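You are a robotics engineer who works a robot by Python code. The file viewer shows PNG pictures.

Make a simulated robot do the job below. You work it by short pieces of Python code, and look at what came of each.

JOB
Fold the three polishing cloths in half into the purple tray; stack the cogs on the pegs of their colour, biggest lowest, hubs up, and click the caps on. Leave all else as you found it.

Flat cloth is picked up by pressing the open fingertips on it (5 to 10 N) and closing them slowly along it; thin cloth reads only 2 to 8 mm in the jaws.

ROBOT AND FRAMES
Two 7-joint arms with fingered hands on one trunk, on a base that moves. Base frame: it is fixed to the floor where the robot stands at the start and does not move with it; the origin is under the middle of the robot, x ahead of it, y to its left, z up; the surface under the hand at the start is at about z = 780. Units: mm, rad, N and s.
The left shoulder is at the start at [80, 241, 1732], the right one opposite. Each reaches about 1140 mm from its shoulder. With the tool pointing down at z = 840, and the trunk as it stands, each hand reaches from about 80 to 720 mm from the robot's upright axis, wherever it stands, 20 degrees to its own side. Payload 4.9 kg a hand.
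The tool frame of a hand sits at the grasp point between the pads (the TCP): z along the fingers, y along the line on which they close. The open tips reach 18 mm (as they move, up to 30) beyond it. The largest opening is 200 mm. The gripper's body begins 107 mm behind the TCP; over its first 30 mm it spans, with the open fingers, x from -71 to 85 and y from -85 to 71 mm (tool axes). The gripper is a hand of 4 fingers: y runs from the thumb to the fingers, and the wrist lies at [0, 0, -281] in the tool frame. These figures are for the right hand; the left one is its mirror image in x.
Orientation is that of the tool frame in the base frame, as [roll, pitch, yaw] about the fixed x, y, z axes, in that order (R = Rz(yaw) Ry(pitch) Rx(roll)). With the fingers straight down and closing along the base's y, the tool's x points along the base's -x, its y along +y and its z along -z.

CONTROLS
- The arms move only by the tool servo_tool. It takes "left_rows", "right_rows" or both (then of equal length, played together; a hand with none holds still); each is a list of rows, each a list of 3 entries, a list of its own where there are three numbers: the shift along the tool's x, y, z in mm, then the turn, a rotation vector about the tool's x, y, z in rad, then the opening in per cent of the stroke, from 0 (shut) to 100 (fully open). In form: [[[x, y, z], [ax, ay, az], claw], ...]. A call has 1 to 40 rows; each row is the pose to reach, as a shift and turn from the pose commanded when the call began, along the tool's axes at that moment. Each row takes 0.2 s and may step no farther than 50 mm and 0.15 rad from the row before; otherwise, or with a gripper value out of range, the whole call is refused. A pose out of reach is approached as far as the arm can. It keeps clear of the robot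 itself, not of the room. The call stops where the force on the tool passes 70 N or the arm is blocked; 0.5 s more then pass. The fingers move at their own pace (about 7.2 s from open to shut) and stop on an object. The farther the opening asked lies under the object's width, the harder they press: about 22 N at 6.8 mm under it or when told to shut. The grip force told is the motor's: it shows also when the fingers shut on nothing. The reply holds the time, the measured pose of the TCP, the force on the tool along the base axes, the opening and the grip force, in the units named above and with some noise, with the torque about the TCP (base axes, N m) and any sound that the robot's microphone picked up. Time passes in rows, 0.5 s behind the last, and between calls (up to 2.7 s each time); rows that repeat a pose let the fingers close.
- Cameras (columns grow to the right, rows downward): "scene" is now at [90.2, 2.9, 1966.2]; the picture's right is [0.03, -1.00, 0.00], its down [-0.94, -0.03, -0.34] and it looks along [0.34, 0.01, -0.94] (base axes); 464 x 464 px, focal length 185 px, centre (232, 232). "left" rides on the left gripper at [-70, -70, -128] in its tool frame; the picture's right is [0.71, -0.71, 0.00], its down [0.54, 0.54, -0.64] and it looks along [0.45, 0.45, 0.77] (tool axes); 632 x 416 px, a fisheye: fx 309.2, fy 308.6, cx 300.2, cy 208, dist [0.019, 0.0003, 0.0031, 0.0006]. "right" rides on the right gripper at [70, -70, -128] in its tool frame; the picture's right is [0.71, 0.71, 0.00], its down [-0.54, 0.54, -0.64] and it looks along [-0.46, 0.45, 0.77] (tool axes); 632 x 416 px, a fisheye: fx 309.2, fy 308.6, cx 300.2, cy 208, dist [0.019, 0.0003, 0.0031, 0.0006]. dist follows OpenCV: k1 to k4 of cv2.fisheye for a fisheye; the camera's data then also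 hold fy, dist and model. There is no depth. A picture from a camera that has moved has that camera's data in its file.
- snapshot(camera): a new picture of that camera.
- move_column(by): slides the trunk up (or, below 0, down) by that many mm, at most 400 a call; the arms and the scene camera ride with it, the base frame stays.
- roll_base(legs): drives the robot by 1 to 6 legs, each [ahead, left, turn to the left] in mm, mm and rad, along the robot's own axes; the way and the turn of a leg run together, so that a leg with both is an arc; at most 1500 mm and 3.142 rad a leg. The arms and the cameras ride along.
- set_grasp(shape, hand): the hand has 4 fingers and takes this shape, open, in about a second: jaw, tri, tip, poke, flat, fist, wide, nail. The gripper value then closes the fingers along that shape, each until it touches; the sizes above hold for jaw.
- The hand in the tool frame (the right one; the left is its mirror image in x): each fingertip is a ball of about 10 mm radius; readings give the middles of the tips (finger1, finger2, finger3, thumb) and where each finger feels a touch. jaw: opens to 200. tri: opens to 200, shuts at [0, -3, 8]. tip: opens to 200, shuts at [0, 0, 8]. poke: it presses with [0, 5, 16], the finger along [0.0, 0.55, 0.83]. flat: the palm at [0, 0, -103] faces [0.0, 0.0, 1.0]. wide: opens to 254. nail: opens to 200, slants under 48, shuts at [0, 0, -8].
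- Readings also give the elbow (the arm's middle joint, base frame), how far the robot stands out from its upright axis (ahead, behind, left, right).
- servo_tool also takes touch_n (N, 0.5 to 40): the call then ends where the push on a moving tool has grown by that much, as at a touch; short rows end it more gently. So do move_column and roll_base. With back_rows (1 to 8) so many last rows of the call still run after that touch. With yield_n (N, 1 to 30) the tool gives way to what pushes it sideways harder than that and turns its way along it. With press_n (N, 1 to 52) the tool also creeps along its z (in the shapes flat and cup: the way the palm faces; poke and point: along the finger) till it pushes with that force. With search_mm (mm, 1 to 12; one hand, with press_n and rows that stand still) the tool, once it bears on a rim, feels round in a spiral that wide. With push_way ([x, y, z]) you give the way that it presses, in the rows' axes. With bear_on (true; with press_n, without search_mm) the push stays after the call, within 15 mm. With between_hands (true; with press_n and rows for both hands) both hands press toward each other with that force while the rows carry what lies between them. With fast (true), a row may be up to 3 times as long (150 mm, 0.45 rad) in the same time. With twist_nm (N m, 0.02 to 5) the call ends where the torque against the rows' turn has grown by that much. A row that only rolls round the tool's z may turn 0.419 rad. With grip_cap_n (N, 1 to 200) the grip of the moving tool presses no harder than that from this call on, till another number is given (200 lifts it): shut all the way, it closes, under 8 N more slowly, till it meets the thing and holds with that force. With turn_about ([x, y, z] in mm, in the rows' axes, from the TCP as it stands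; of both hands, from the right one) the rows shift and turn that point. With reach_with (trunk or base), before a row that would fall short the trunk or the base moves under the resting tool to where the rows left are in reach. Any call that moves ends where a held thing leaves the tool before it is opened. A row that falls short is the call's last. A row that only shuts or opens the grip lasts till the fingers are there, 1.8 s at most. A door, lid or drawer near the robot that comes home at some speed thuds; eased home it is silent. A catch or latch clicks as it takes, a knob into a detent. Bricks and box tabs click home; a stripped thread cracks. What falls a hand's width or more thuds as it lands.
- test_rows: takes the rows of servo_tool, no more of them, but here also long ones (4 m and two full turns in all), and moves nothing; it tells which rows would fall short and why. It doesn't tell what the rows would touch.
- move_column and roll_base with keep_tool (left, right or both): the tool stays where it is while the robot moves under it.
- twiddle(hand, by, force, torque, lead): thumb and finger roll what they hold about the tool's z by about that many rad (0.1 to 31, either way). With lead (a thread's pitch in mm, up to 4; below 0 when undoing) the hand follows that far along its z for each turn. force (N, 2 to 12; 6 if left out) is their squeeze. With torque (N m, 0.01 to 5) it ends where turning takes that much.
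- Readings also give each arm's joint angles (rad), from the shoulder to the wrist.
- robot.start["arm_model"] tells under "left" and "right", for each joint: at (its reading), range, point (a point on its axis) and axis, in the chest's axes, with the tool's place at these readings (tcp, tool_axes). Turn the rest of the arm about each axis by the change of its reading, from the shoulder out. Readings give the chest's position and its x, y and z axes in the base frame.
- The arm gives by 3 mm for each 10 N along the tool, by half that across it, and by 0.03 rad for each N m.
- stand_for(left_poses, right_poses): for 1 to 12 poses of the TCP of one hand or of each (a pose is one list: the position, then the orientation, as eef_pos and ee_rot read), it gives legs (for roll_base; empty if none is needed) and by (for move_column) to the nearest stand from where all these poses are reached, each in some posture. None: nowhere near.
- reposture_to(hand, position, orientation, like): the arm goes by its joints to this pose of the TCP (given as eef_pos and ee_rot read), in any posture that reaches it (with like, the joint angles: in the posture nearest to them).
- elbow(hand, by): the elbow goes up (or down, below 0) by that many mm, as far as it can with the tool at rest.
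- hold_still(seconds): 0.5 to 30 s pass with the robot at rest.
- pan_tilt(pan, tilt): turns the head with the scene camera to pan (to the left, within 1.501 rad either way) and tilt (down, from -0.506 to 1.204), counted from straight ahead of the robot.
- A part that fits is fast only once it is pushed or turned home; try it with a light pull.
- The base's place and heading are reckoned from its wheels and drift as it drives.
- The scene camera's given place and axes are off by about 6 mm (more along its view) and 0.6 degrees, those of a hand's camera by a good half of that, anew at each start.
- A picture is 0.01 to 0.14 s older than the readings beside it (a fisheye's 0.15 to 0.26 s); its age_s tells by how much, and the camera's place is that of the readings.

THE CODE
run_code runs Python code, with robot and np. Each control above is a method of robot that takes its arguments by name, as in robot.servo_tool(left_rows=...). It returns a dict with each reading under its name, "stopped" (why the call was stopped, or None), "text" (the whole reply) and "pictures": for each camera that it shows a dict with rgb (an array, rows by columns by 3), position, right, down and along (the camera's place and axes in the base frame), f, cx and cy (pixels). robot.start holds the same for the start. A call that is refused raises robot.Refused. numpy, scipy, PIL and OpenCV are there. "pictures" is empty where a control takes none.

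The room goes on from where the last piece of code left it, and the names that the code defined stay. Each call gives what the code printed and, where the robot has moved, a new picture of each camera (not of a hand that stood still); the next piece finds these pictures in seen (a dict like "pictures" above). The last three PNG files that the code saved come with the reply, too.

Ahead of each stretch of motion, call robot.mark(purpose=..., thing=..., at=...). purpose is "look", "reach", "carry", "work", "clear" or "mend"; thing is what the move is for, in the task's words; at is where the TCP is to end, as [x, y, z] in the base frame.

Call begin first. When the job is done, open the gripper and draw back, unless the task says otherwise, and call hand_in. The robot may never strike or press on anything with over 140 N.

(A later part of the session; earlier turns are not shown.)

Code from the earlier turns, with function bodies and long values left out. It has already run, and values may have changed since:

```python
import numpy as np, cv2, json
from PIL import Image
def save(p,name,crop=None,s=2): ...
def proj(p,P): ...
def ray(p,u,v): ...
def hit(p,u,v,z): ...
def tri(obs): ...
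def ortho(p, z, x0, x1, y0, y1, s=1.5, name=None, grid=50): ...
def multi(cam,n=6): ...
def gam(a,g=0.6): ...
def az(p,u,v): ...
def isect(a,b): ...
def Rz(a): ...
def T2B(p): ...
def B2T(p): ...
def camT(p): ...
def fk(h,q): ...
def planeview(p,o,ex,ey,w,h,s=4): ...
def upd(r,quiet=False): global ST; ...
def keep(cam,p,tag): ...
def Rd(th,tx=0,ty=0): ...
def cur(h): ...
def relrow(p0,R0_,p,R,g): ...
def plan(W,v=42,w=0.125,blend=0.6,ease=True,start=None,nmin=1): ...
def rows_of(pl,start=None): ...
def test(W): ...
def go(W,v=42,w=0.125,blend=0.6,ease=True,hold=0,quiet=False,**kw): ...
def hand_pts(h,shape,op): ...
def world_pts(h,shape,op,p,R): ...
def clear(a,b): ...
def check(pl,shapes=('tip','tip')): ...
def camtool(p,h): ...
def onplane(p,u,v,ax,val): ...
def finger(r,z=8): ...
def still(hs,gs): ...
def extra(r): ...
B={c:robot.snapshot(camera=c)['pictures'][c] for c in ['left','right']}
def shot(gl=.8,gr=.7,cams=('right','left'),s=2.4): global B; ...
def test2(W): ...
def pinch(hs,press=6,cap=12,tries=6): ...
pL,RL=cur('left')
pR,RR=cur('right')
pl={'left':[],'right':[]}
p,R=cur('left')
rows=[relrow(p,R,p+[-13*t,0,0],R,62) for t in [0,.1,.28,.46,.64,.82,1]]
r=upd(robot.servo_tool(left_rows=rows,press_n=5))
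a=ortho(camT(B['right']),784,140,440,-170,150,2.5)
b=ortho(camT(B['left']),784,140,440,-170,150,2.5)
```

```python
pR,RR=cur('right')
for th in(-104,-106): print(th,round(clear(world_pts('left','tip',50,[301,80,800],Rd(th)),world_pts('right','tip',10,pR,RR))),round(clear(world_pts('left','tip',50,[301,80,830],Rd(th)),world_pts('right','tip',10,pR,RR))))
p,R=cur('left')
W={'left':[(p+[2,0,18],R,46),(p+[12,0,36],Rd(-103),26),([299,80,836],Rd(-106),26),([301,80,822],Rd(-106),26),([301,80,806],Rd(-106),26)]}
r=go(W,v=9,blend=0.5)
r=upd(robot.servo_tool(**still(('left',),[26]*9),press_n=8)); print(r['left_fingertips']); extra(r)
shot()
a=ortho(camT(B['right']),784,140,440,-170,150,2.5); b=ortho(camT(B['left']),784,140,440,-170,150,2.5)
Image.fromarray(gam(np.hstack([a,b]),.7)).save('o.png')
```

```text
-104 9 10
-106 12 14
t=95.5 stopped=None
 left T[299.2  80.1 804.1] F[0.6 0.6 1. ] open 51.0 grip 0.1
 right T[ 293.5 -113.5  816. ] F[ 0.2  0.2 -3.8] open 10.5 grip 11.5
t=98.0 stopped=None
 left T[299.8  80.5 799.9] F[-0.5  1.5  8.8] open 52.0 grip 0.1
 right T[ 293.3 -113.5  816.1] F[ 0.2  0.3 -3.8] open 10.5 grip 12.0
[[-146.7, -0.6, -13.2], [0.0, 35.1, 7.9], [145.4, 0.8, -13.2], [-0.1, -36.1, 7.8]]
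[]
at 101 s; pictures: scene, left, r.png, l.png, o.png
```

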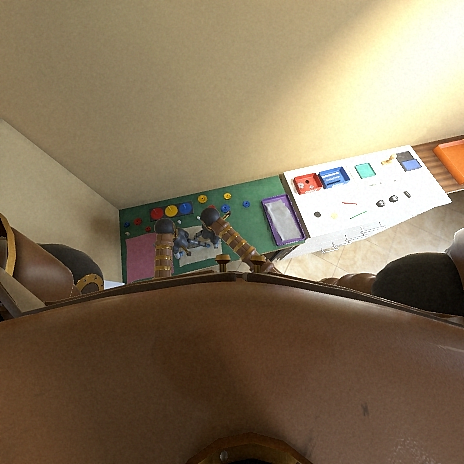

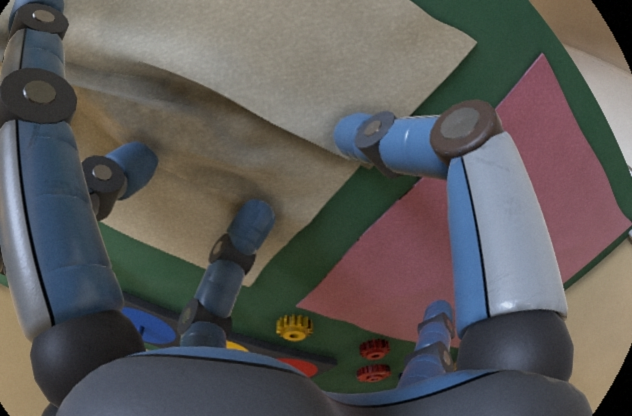

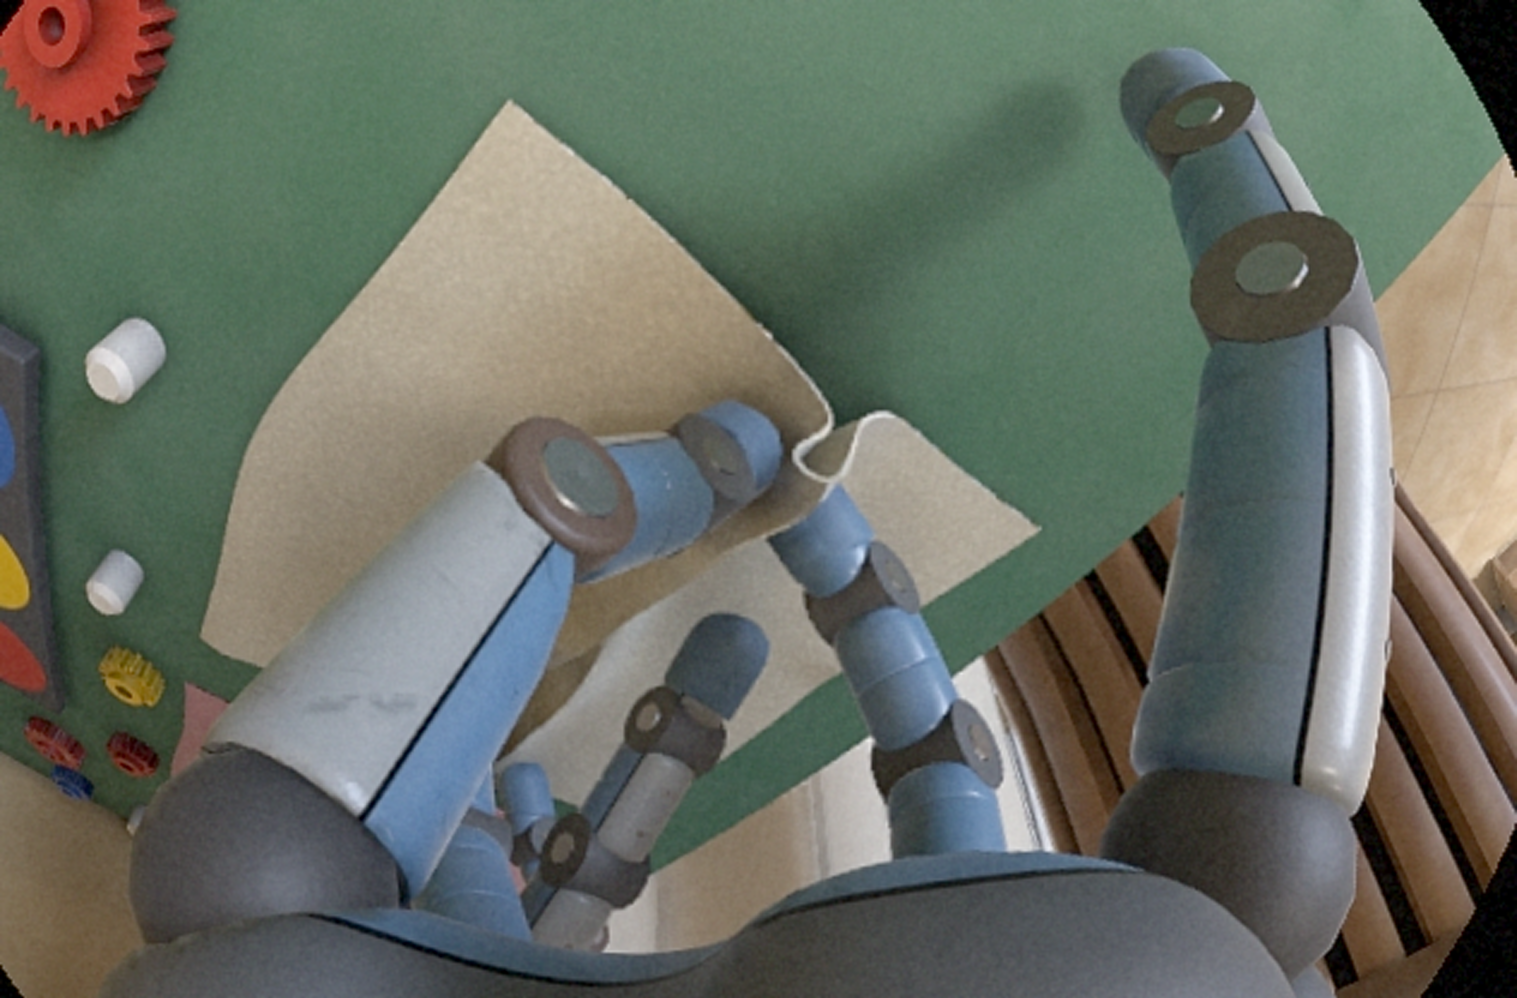

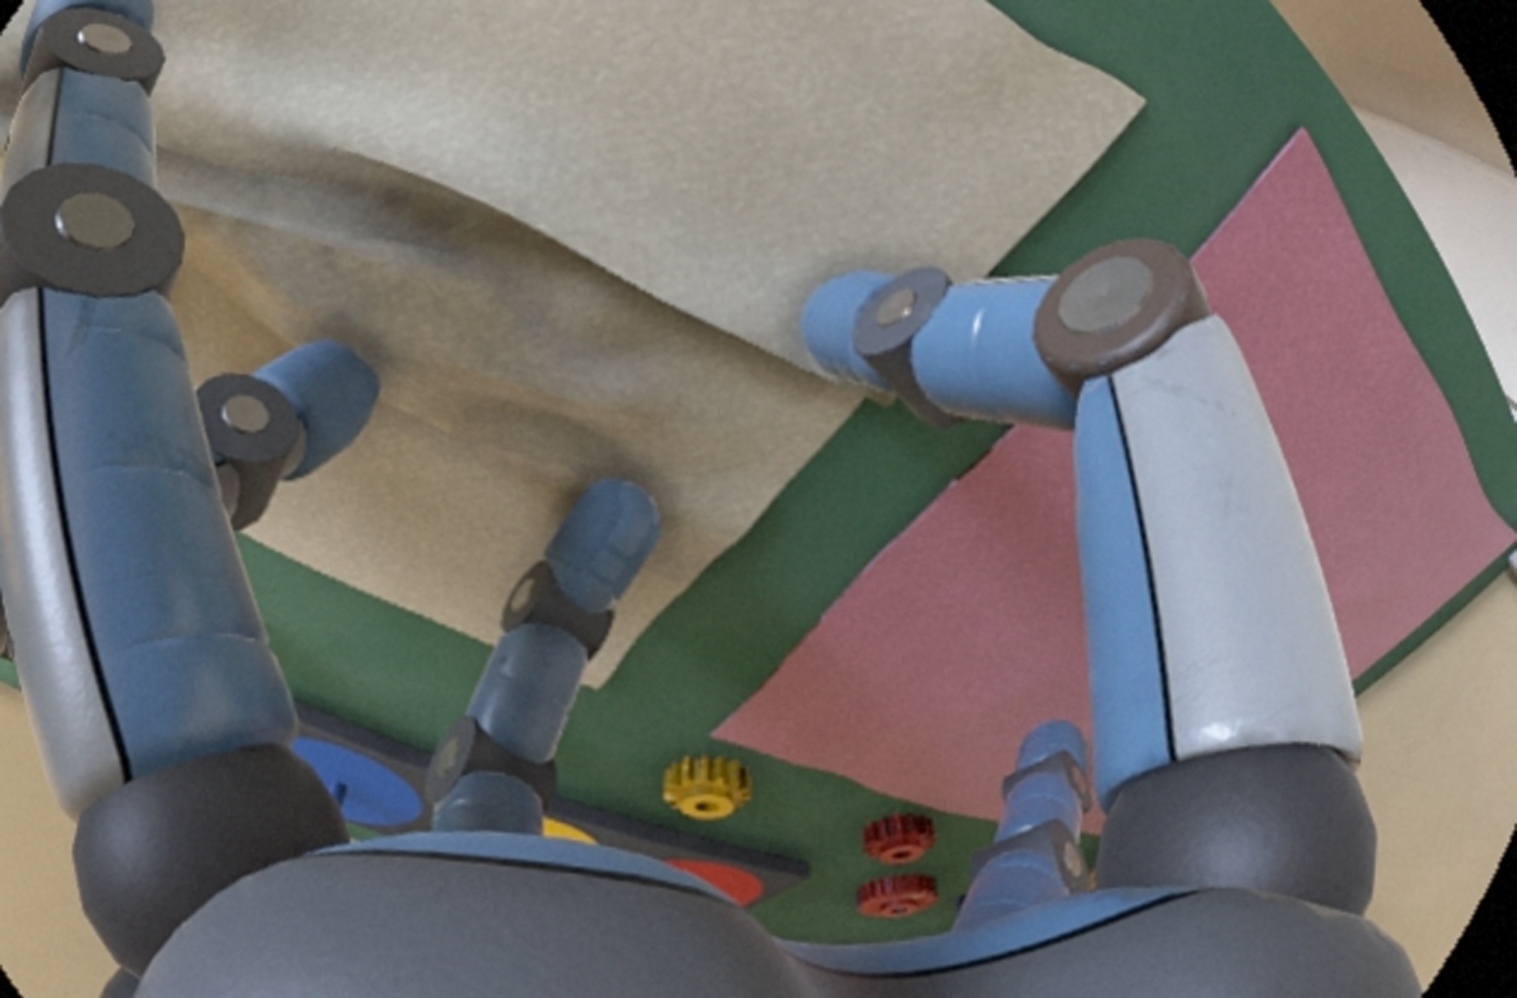

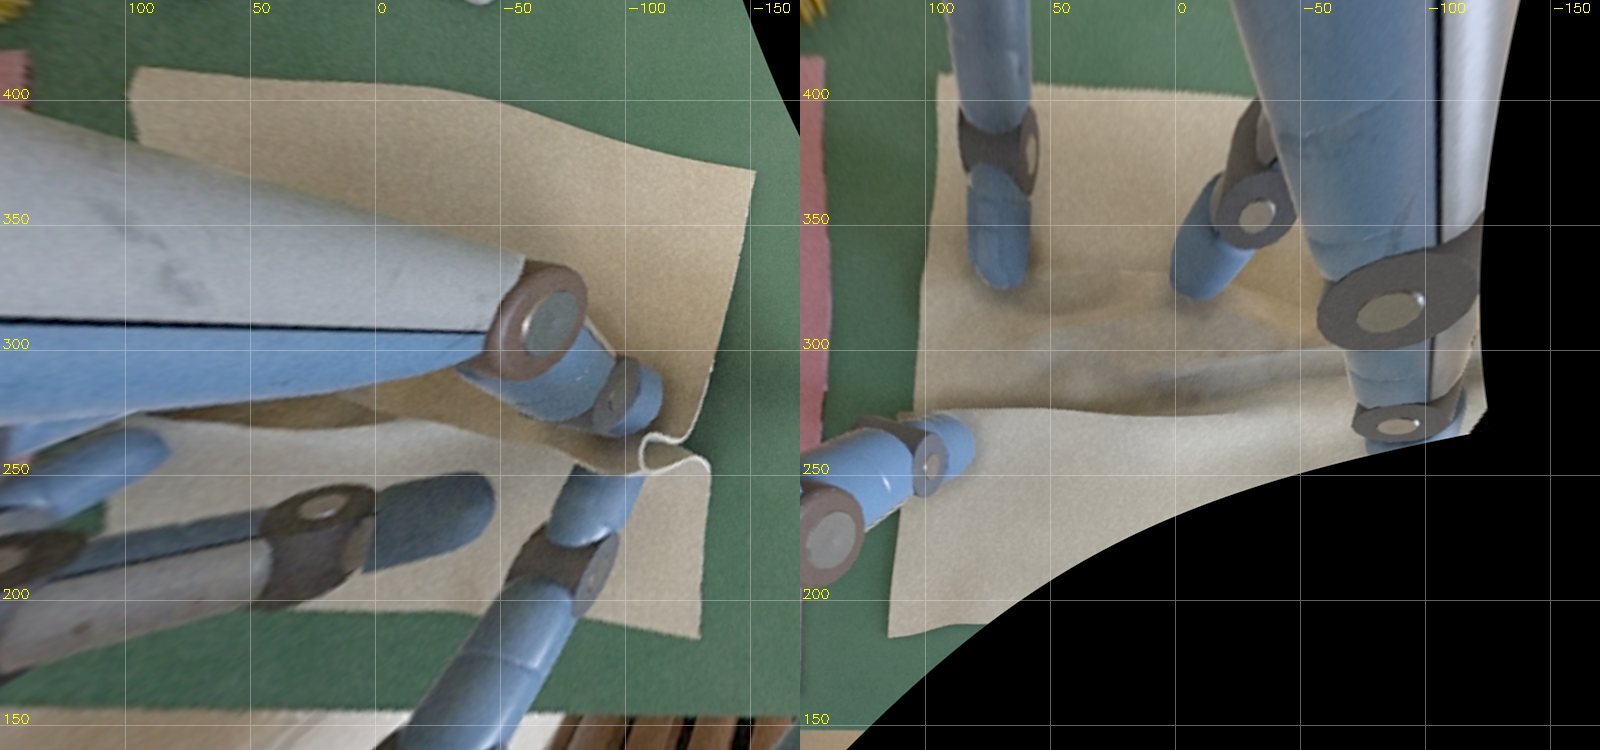

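```python
def pinch2(hs,cap=12,tries=6,zmin=795.5):
    dz={h:1.2 for h in hs}
    for i in range(tries):
        kw={h+'_rows':[[[0,0,float(dz[h])],[0,0,0],0.]]*3 for h in hs}
        r=upd(robot.servo_tool(**kw,grip_cap_n=cap))
        if not r['stopped'] and all(r[h+'_gripper_force']>5 and r[h+'_opening']<18 for h in hs): break
        for h in hs:
            f=r[h+'_ft_force'][2]; z=cur(h)[0][2]
            dz[h]=np.clip(2.8 if r['stopped'] else (8-f)*0.3,0,max(0,z-zmin+1.5))
    for h in hs: print(h,r[h+'_fingertips'])
    extra(r); return r
robot.mark(purpose='work',thing='beige polishing cloth: pinch up its middle line',at=T2B([300,80,798]).tolist())
r=pinch2(('left',))
shot()
a=ortho(camT(B['right']),784,140,440,-170,150,2.5); b=ortho(camT(B['left']),784,140,440,-170,150,2.5)
Image.fromarray(gam(np.hstack([a,b]),.7)).save('o.png')
```

```text
t=102.4 stopped=None
 left T[299.8  80.3 795.2] F[-0.9  0.3  1.2] open 39.4 grip 11.9
 right T[ 293.9 -113.4  816. ] F[-0.1 -0.3 -4. ] open 10.5 grip 11.3
t=103.8 stopped=None
 left T[299.1  80.  795.7] F[-1.2  0.9  3.9] open 20.1 grip 12.4
 right T[ 293.4 -113.5  816.1] F[-0.1 -0.3 -4. ] open 10.5 grip 12.0
t=105.0 stopped=None
 left T[299.   80.2 795.9] F[-2.1  0.8 10.8] open 13.3 grip 12.3
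 right T[ 293.3 -113.6  816.1] F[-0.1 -0.3 -4. ] open 10.5 grip 12.4
left [[-115.8, 0.3, 6.3], [0.3, 5.7, 1.0], [116.5, 0.7, 5.3], [0.6, -7.8, 2.7]]
[]
at 106 s; pictures: scene, left, r.png, l.png, o.png
```

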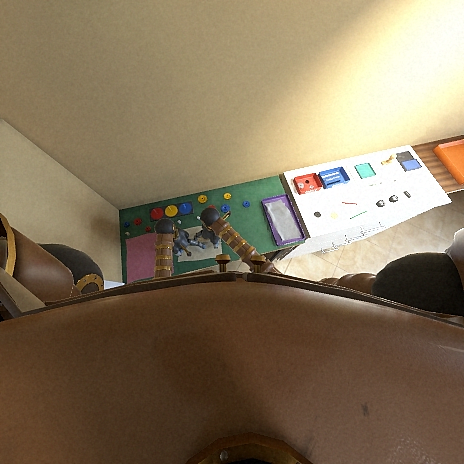

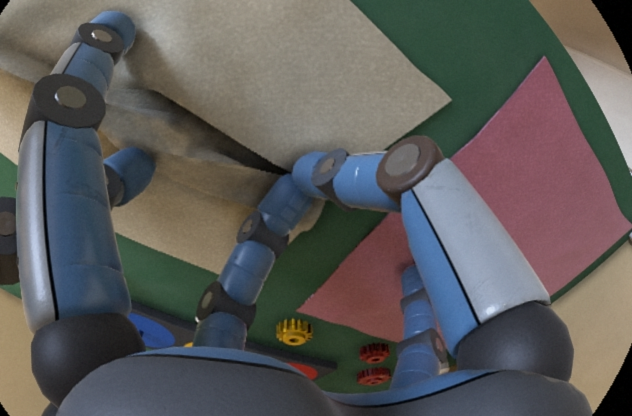

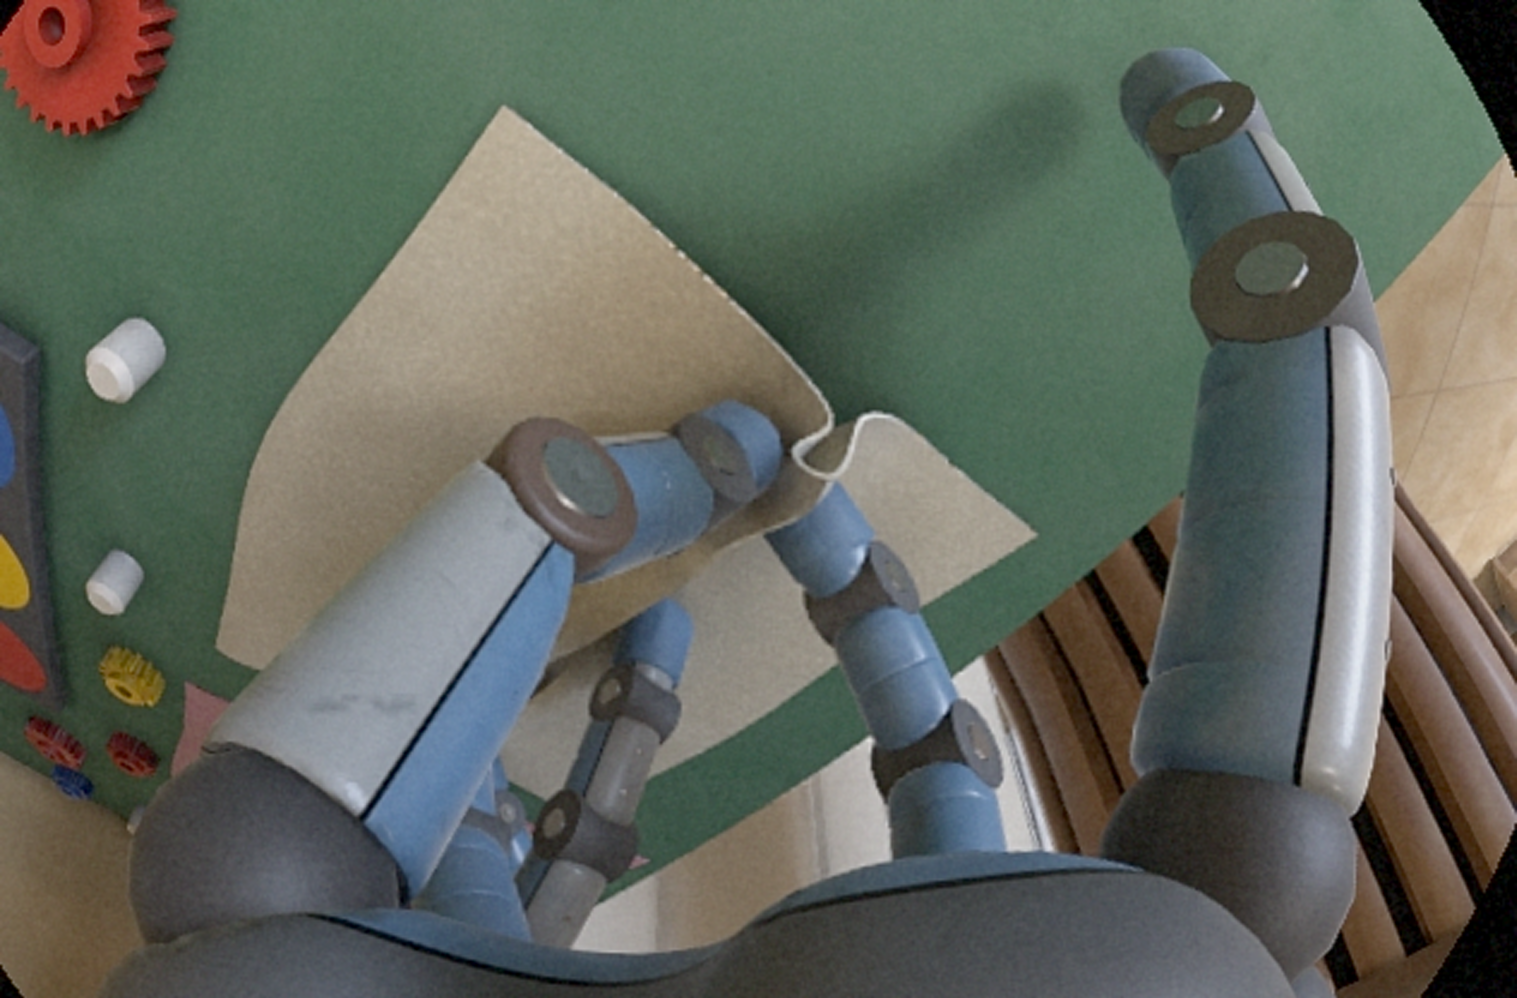

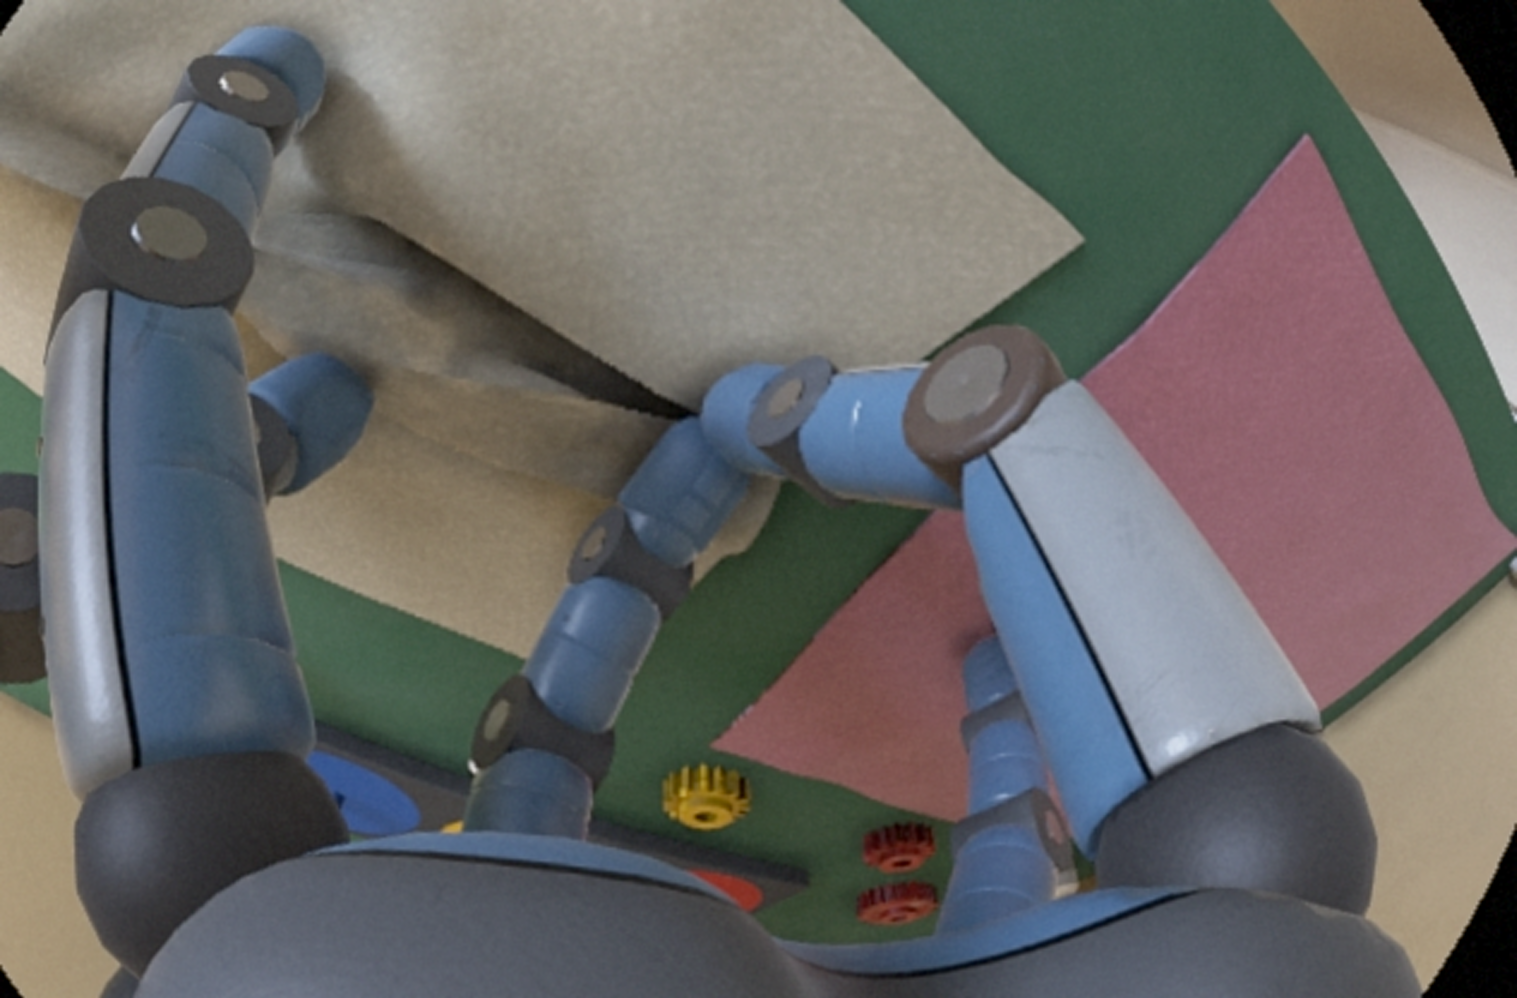

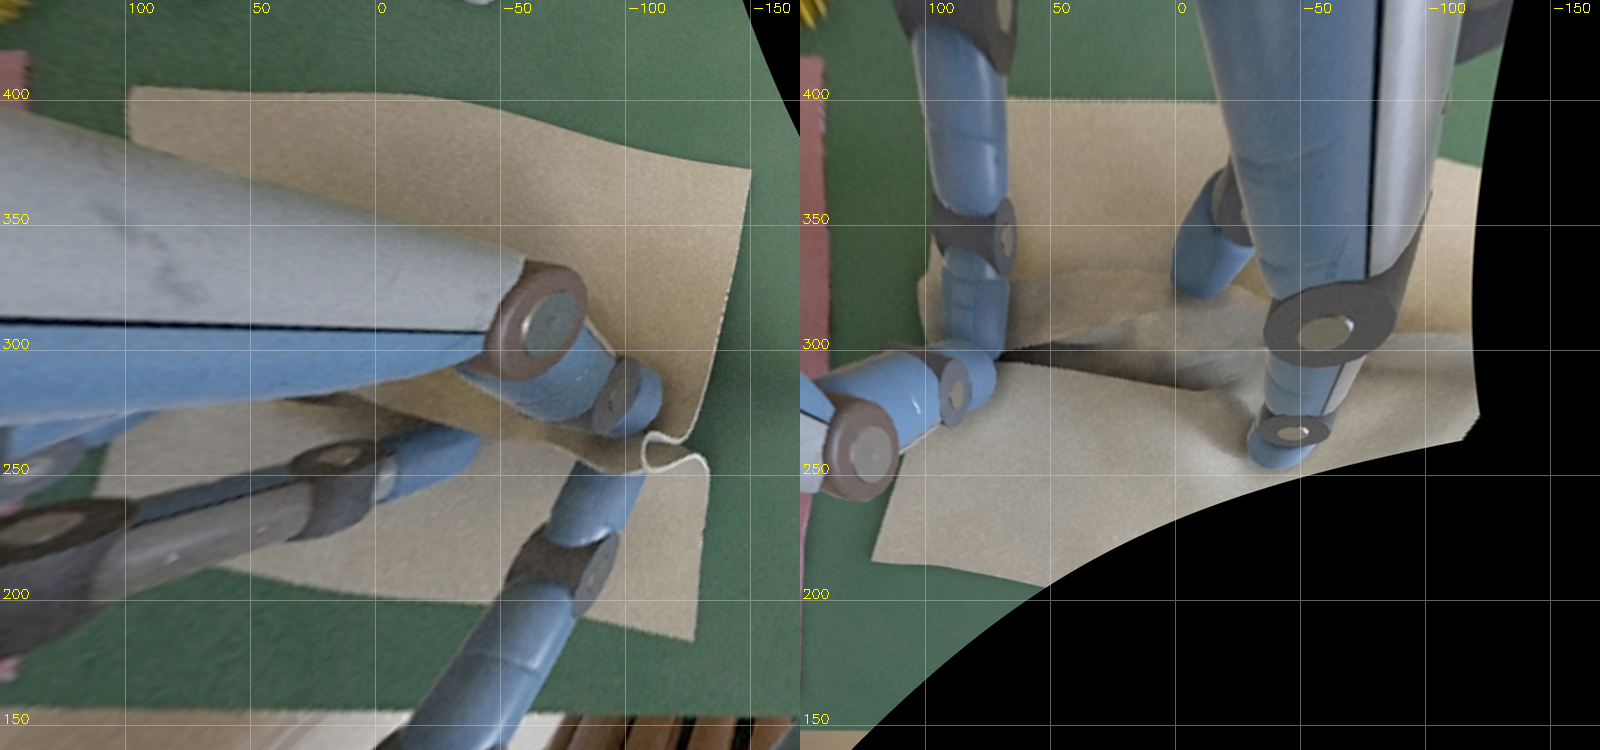

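```python
robot.mark(purpose='mend',thing='beige polishing cloth: draw the near half flat again',at=T2B([255,80,812]).tolist())
p,R=cur('left')
pl={'left':[(p+d,R,0) for d in([0,0,6],[-2,0,13],[-7,0,19],[-14,0,23],[-20,0,24])]}
r=upd(robot.servo_tool(**rows_of(pl))); print(r['left_fingertips'])
shot()
```

```text
t=107.6 stopped=stopped in row 5 (left hand): the held thing left the tool; the commanded pose is now the measured one
 left T[281.9  80.1 817.3] F[-1.3  0.7  1.8] open 4.8 grip 0.0
 right T[ 293.4 -113.5  816.2] F[-0.6 -1.  -3.8] open 10.5 grip 12.1
[[-141.1, 0.6, -8.7], [-0.1, 10.9, 6.9], [141.4, -0.3, -9.2], [-0.2, -11.2, 7.3]]
at 109 s; pictures: scene, left, r.png, l.png
```

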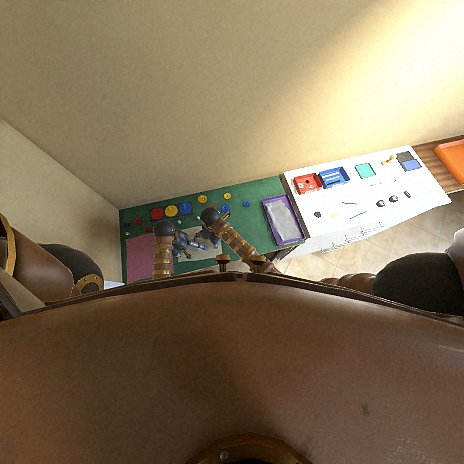

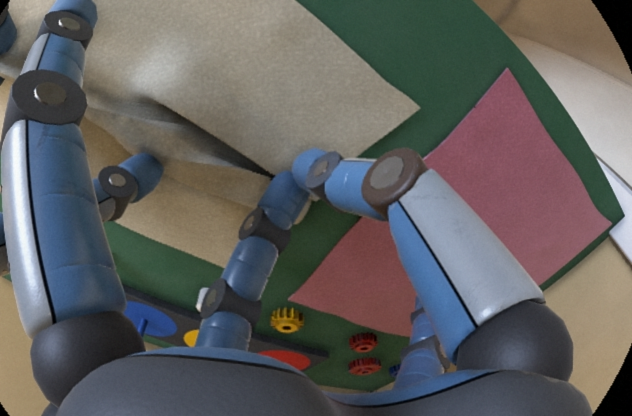

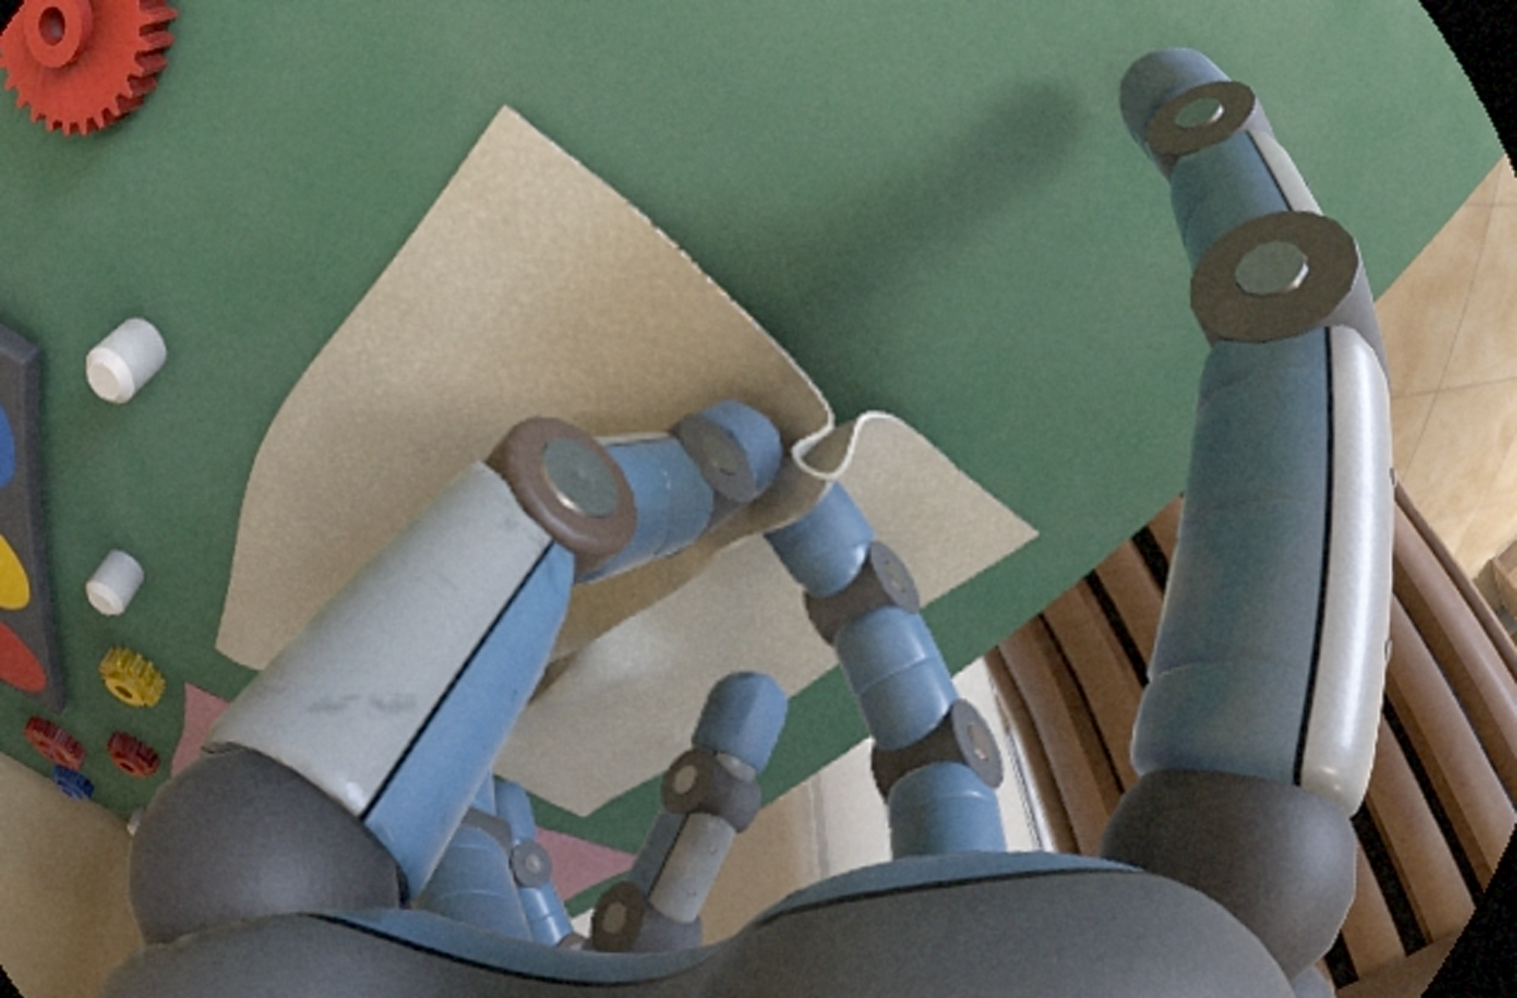

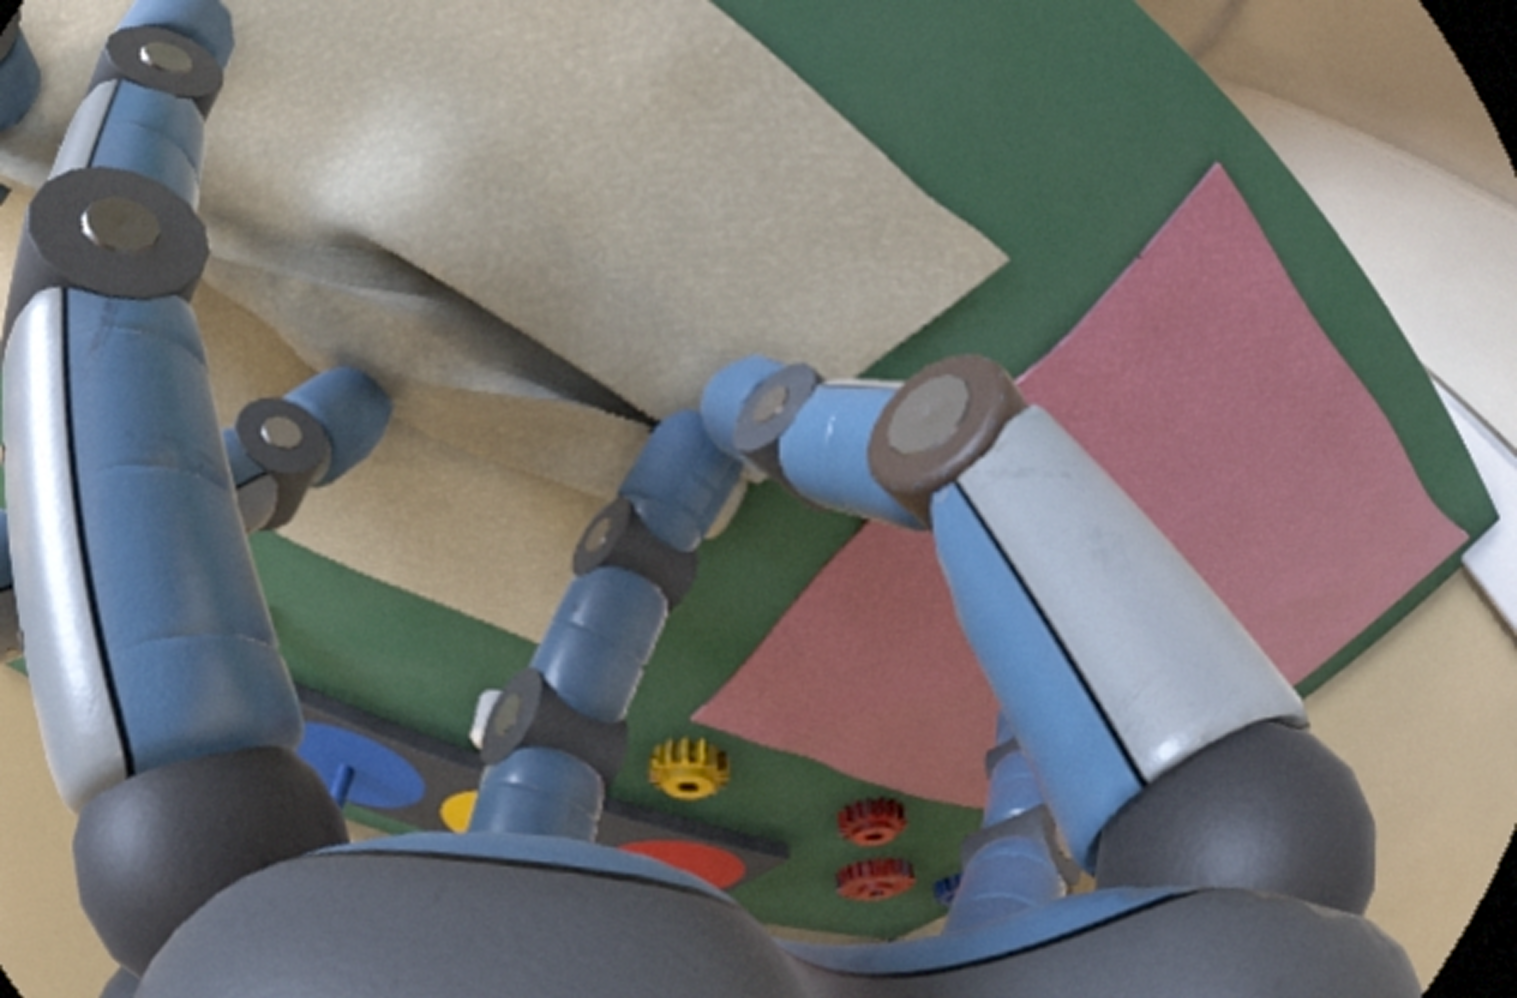

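```python
r=go({'left':[([243,84,815],Rd(-102),8),([238,84,803],Rd(-102),8)]},v=12,blend=0.4,quiet=True)
r=upd(robot.servo_tool(**still(('left',),[8]*6),press_n=7))
p,R=cur('left')
rows=[relrow(p,R,p+[-52*t,3*t,0],R,8) for t in np.linspace(0,1,10)[1:]]
r=upd(robot.servo_tool(left_rows=rows,press_n=7)); print(r['left_fingertips'])
shot()
a=ortho(camT(B['right']),784,140,440,-170,150,2.5); b=ortho(camT(B['left']),784,140,440,-170,150,2.5)
Image.fromarray(gam(np.hstack([a,b]),.7)).save('o.png')
```

```text
t=111.8 stopped=None
 left T[237.8  84.2 800.4] F[-1.2  0.9  6.6] open 14.6 grip 0.0
 right T[ 293.4 -113.5  816. ] F[-0.6 -1.  -3.8] open 10.5 grip 11.6
t=114.5 stopped=None
 left T[188.5  86.6 798.9] F[ 4.9  0.7 11.3] open 16.3 grip 0.1
 right T[ 293.5 -113.6  816. ] F[-0.6 -0.8 -3.8] open 10.5 grip 11.7
[[-141.6, -0.4, -9.3], [1.0, 16.6, 7.7], [143.1, 0.1, -11.6], [0.3, -15.6, 7.5]]
at 115 s; pictures: scene, left, r.png, l.png, o.png
```

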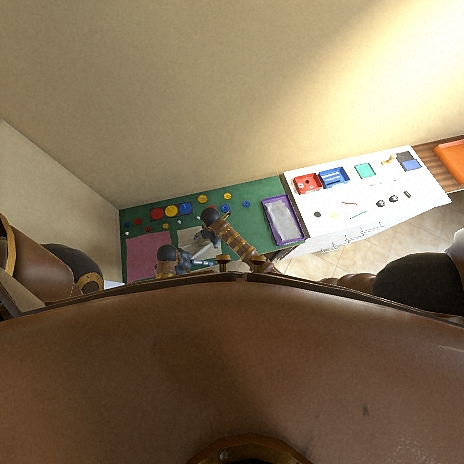

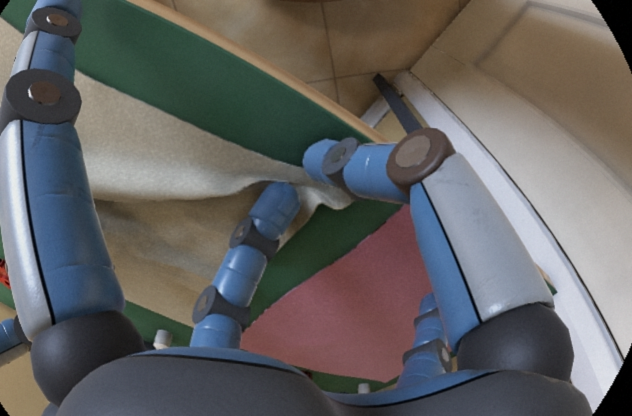

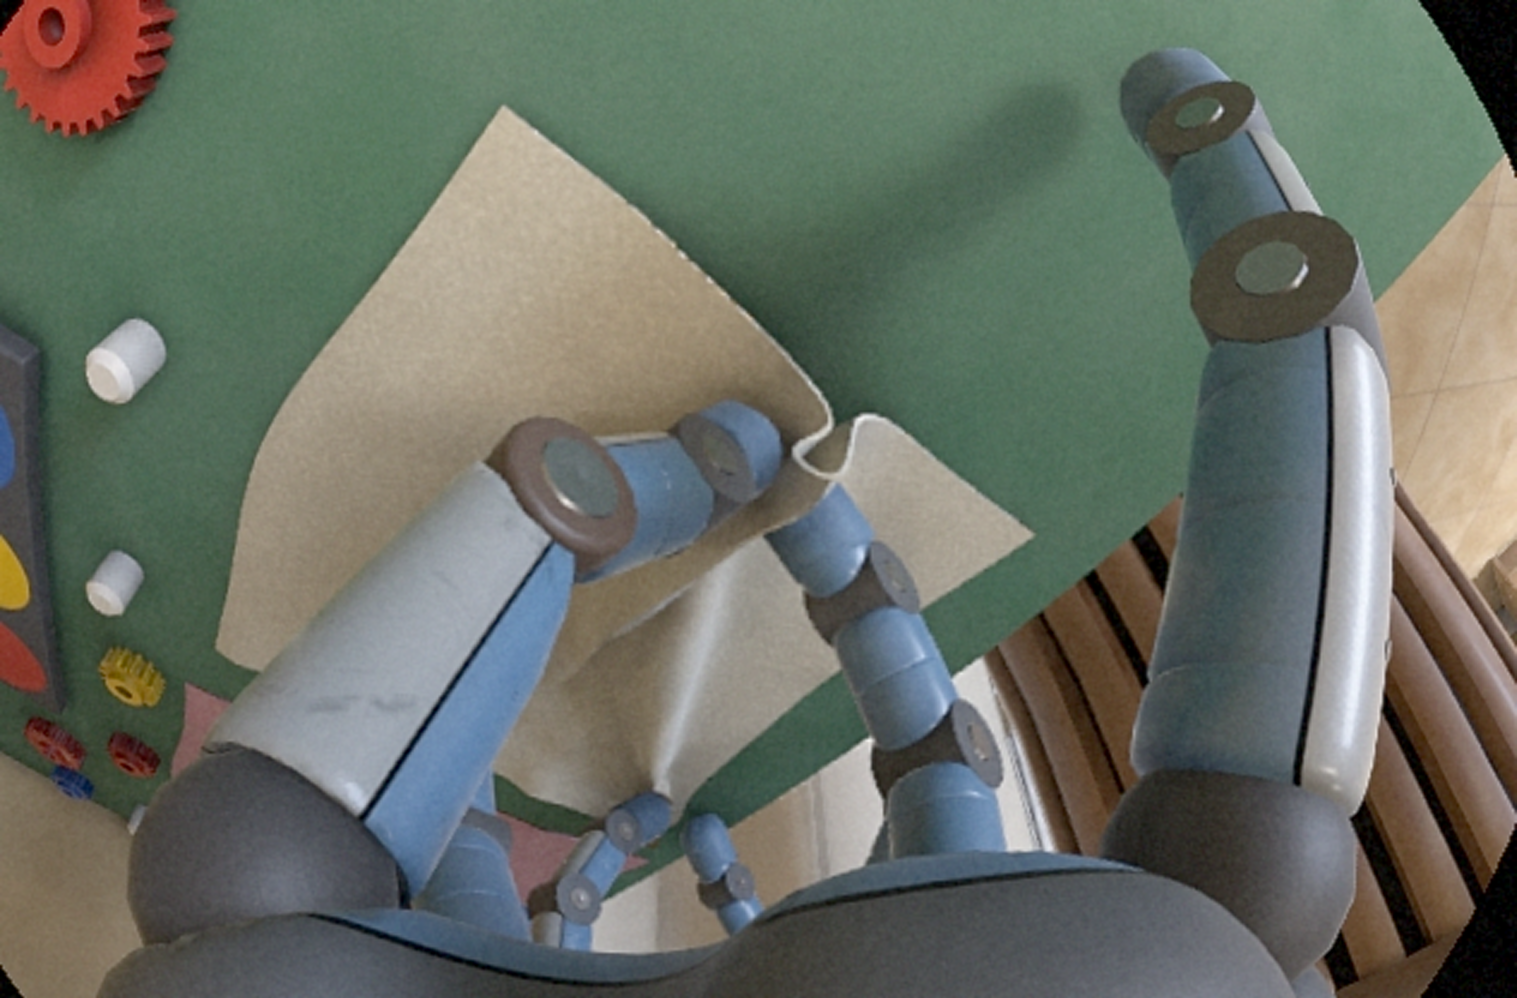

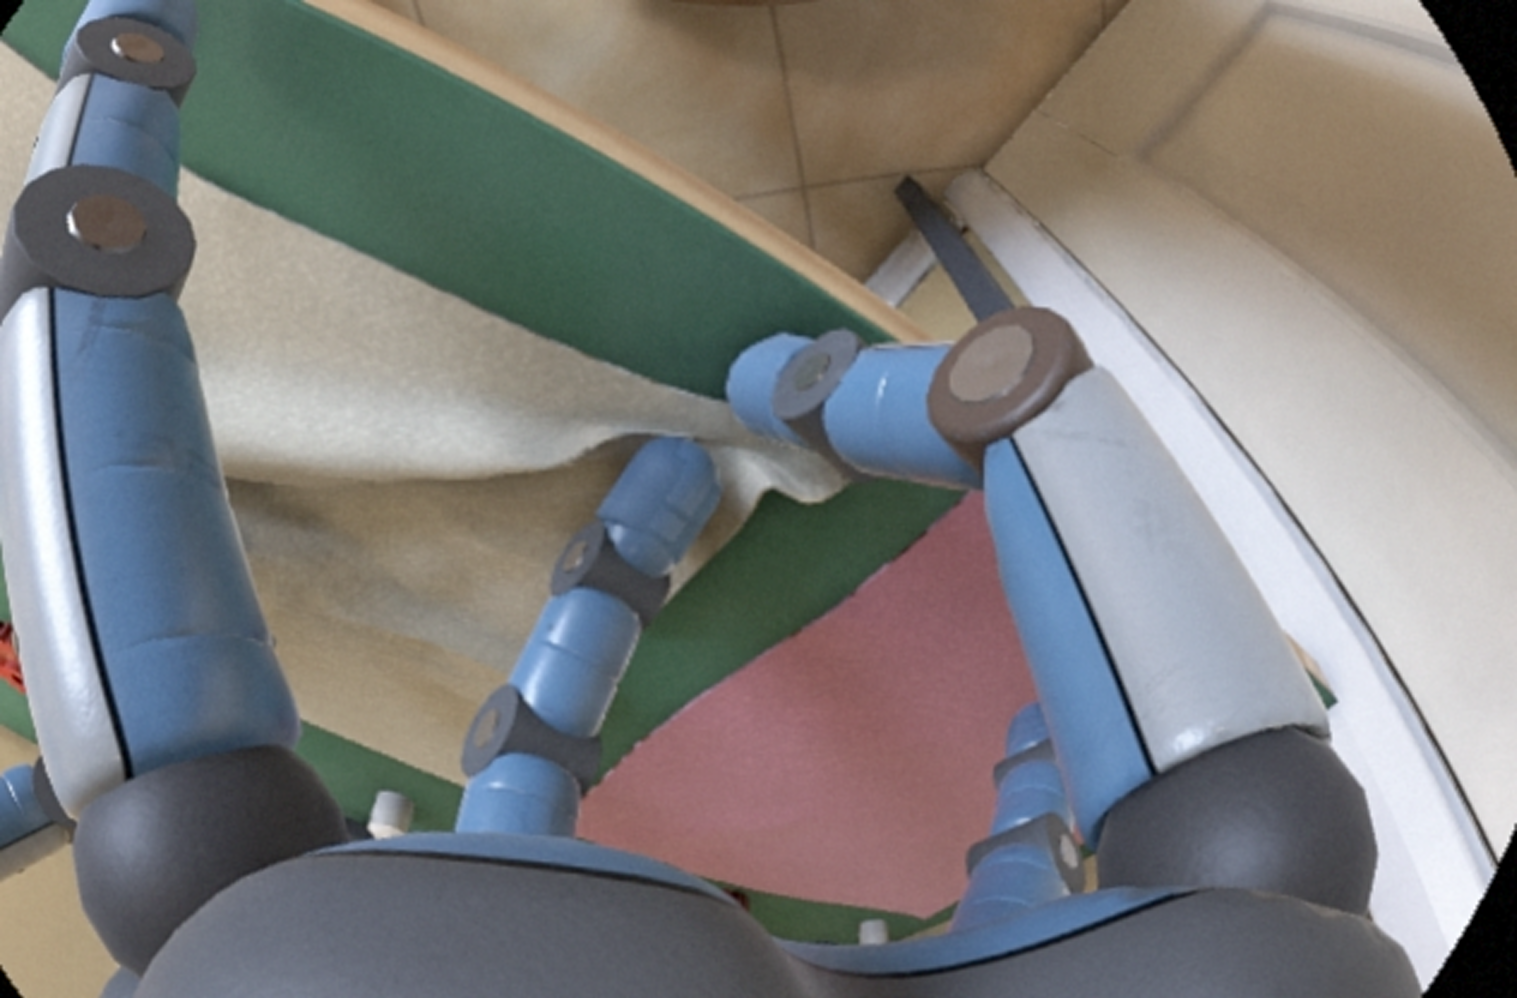

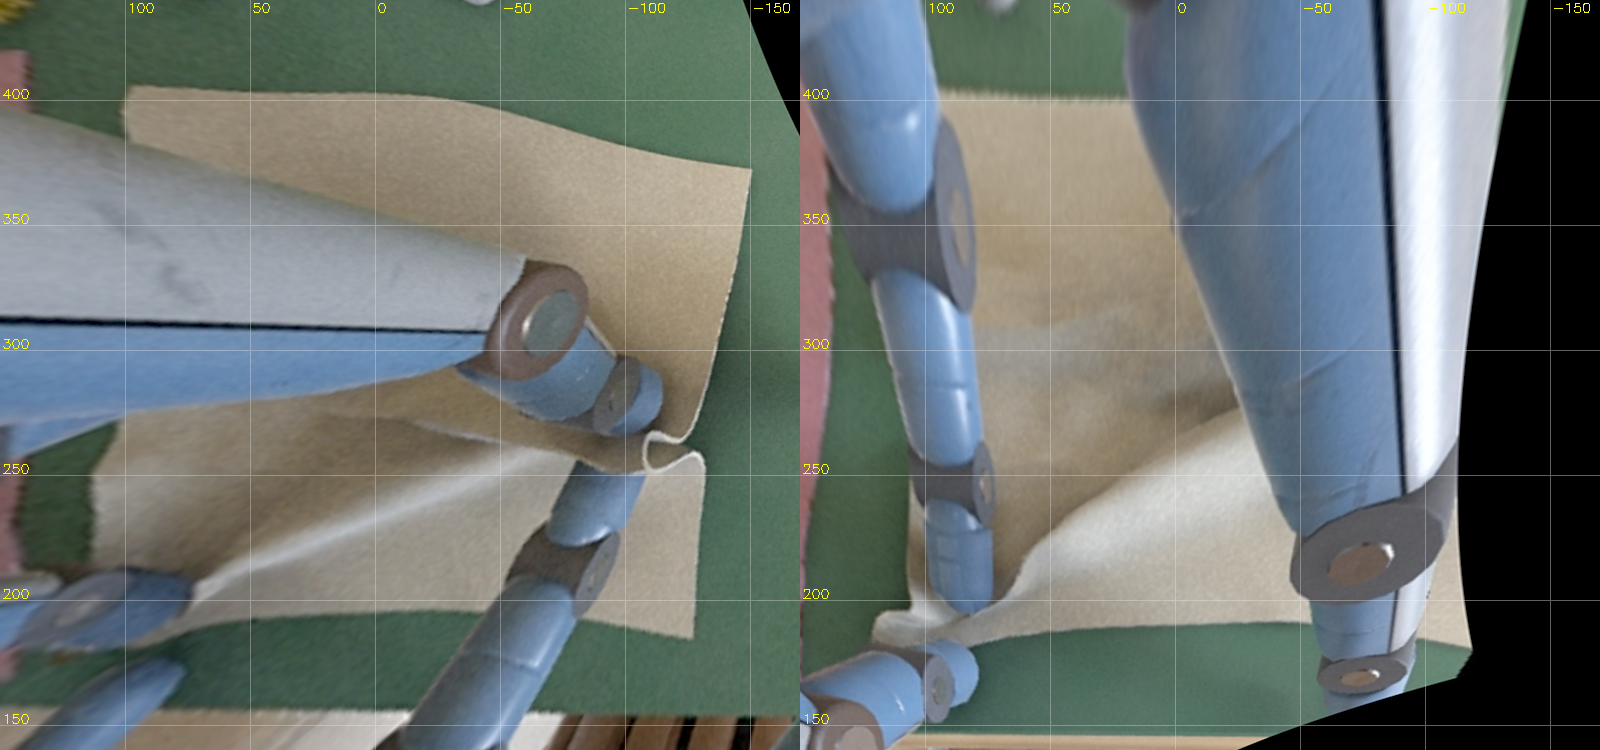

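```python
robot.mark(purpose='mend',thing='beige polishing cloth: pinch anew with the left hand',at=T2B([285,78,799]).tolist())
pR,RR=cur('right')
print(round(clear(world_pts('left','tip',54,[285,78,800],Rd(-100)),world_pts('right','tip',10,pR,RR))))
p,R=cur('left')
# tilt: finger2 (+y) lower by 1 deg
print((Rd(-100,1)@[0,37,8])[2],(Rd(-100,1)@[0,-37,8])[2])
W={'left':[(p+[1,0,14],R,8),(p+[14,-1,28],R,27),([278,79,826],Rd(-100,1),27),([285,78,815],Rd(-100,1),27),([285,78,804],Rd(-100,1),27)]}
r=go(W,v=13,blend=0.5); print(r['left_ft_torque'])
t0=np.array(r['left_ft_torque'])
r=upd(robot.servo_tool(**still(('left',),[27]*8),press_n=9)); print(r['left_fingertips'],cur('left')[1].T@B2T(np.array(r['left_ft_torque'])-t0)); extra(r)
shot()
a=ortho(camT(B['right']),784,140,440,-170,150,2.5); b=ortho(camT(B['left']),784,140,440,-170,150,2.5)
Image.fromarray(gam(np.hstack([a,b]),.7)).save('o.png')
```

```text
19
-8.64452059943062 -7.3530425230716405
t=117.5 stopped=None
 left T[283.2  77.7 800.1] F[0.3 1.1 5.2] open 55.1 grip 0.1
 right T[ 293.4 -113.6  816. ] F[-0.6 -1.  -3.8] open 10.5 grip 11.9
[-0.08, -0.2, 0.07]
t=119.9 stopped=None
 left T[283.1  78.1 799.9] F[-1.2  1.1  8.2] open 55.1 grip 0.1
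 right T[ 293.3 -113.4  816.1] F[-0.6 -1.  -3.8] open 10.5 grip 11.7
[[-146.0, 0.1, -13.9], [-0.7, 36.4, 7.7], [145.9, -0.1, -15.0], [-0.4, -36.2, 8.6]] [ 0.06723204  0.2171719  -0.05492009]
[]
at 122 s; pictures: scene, left, r.png, l.png, o.png
```

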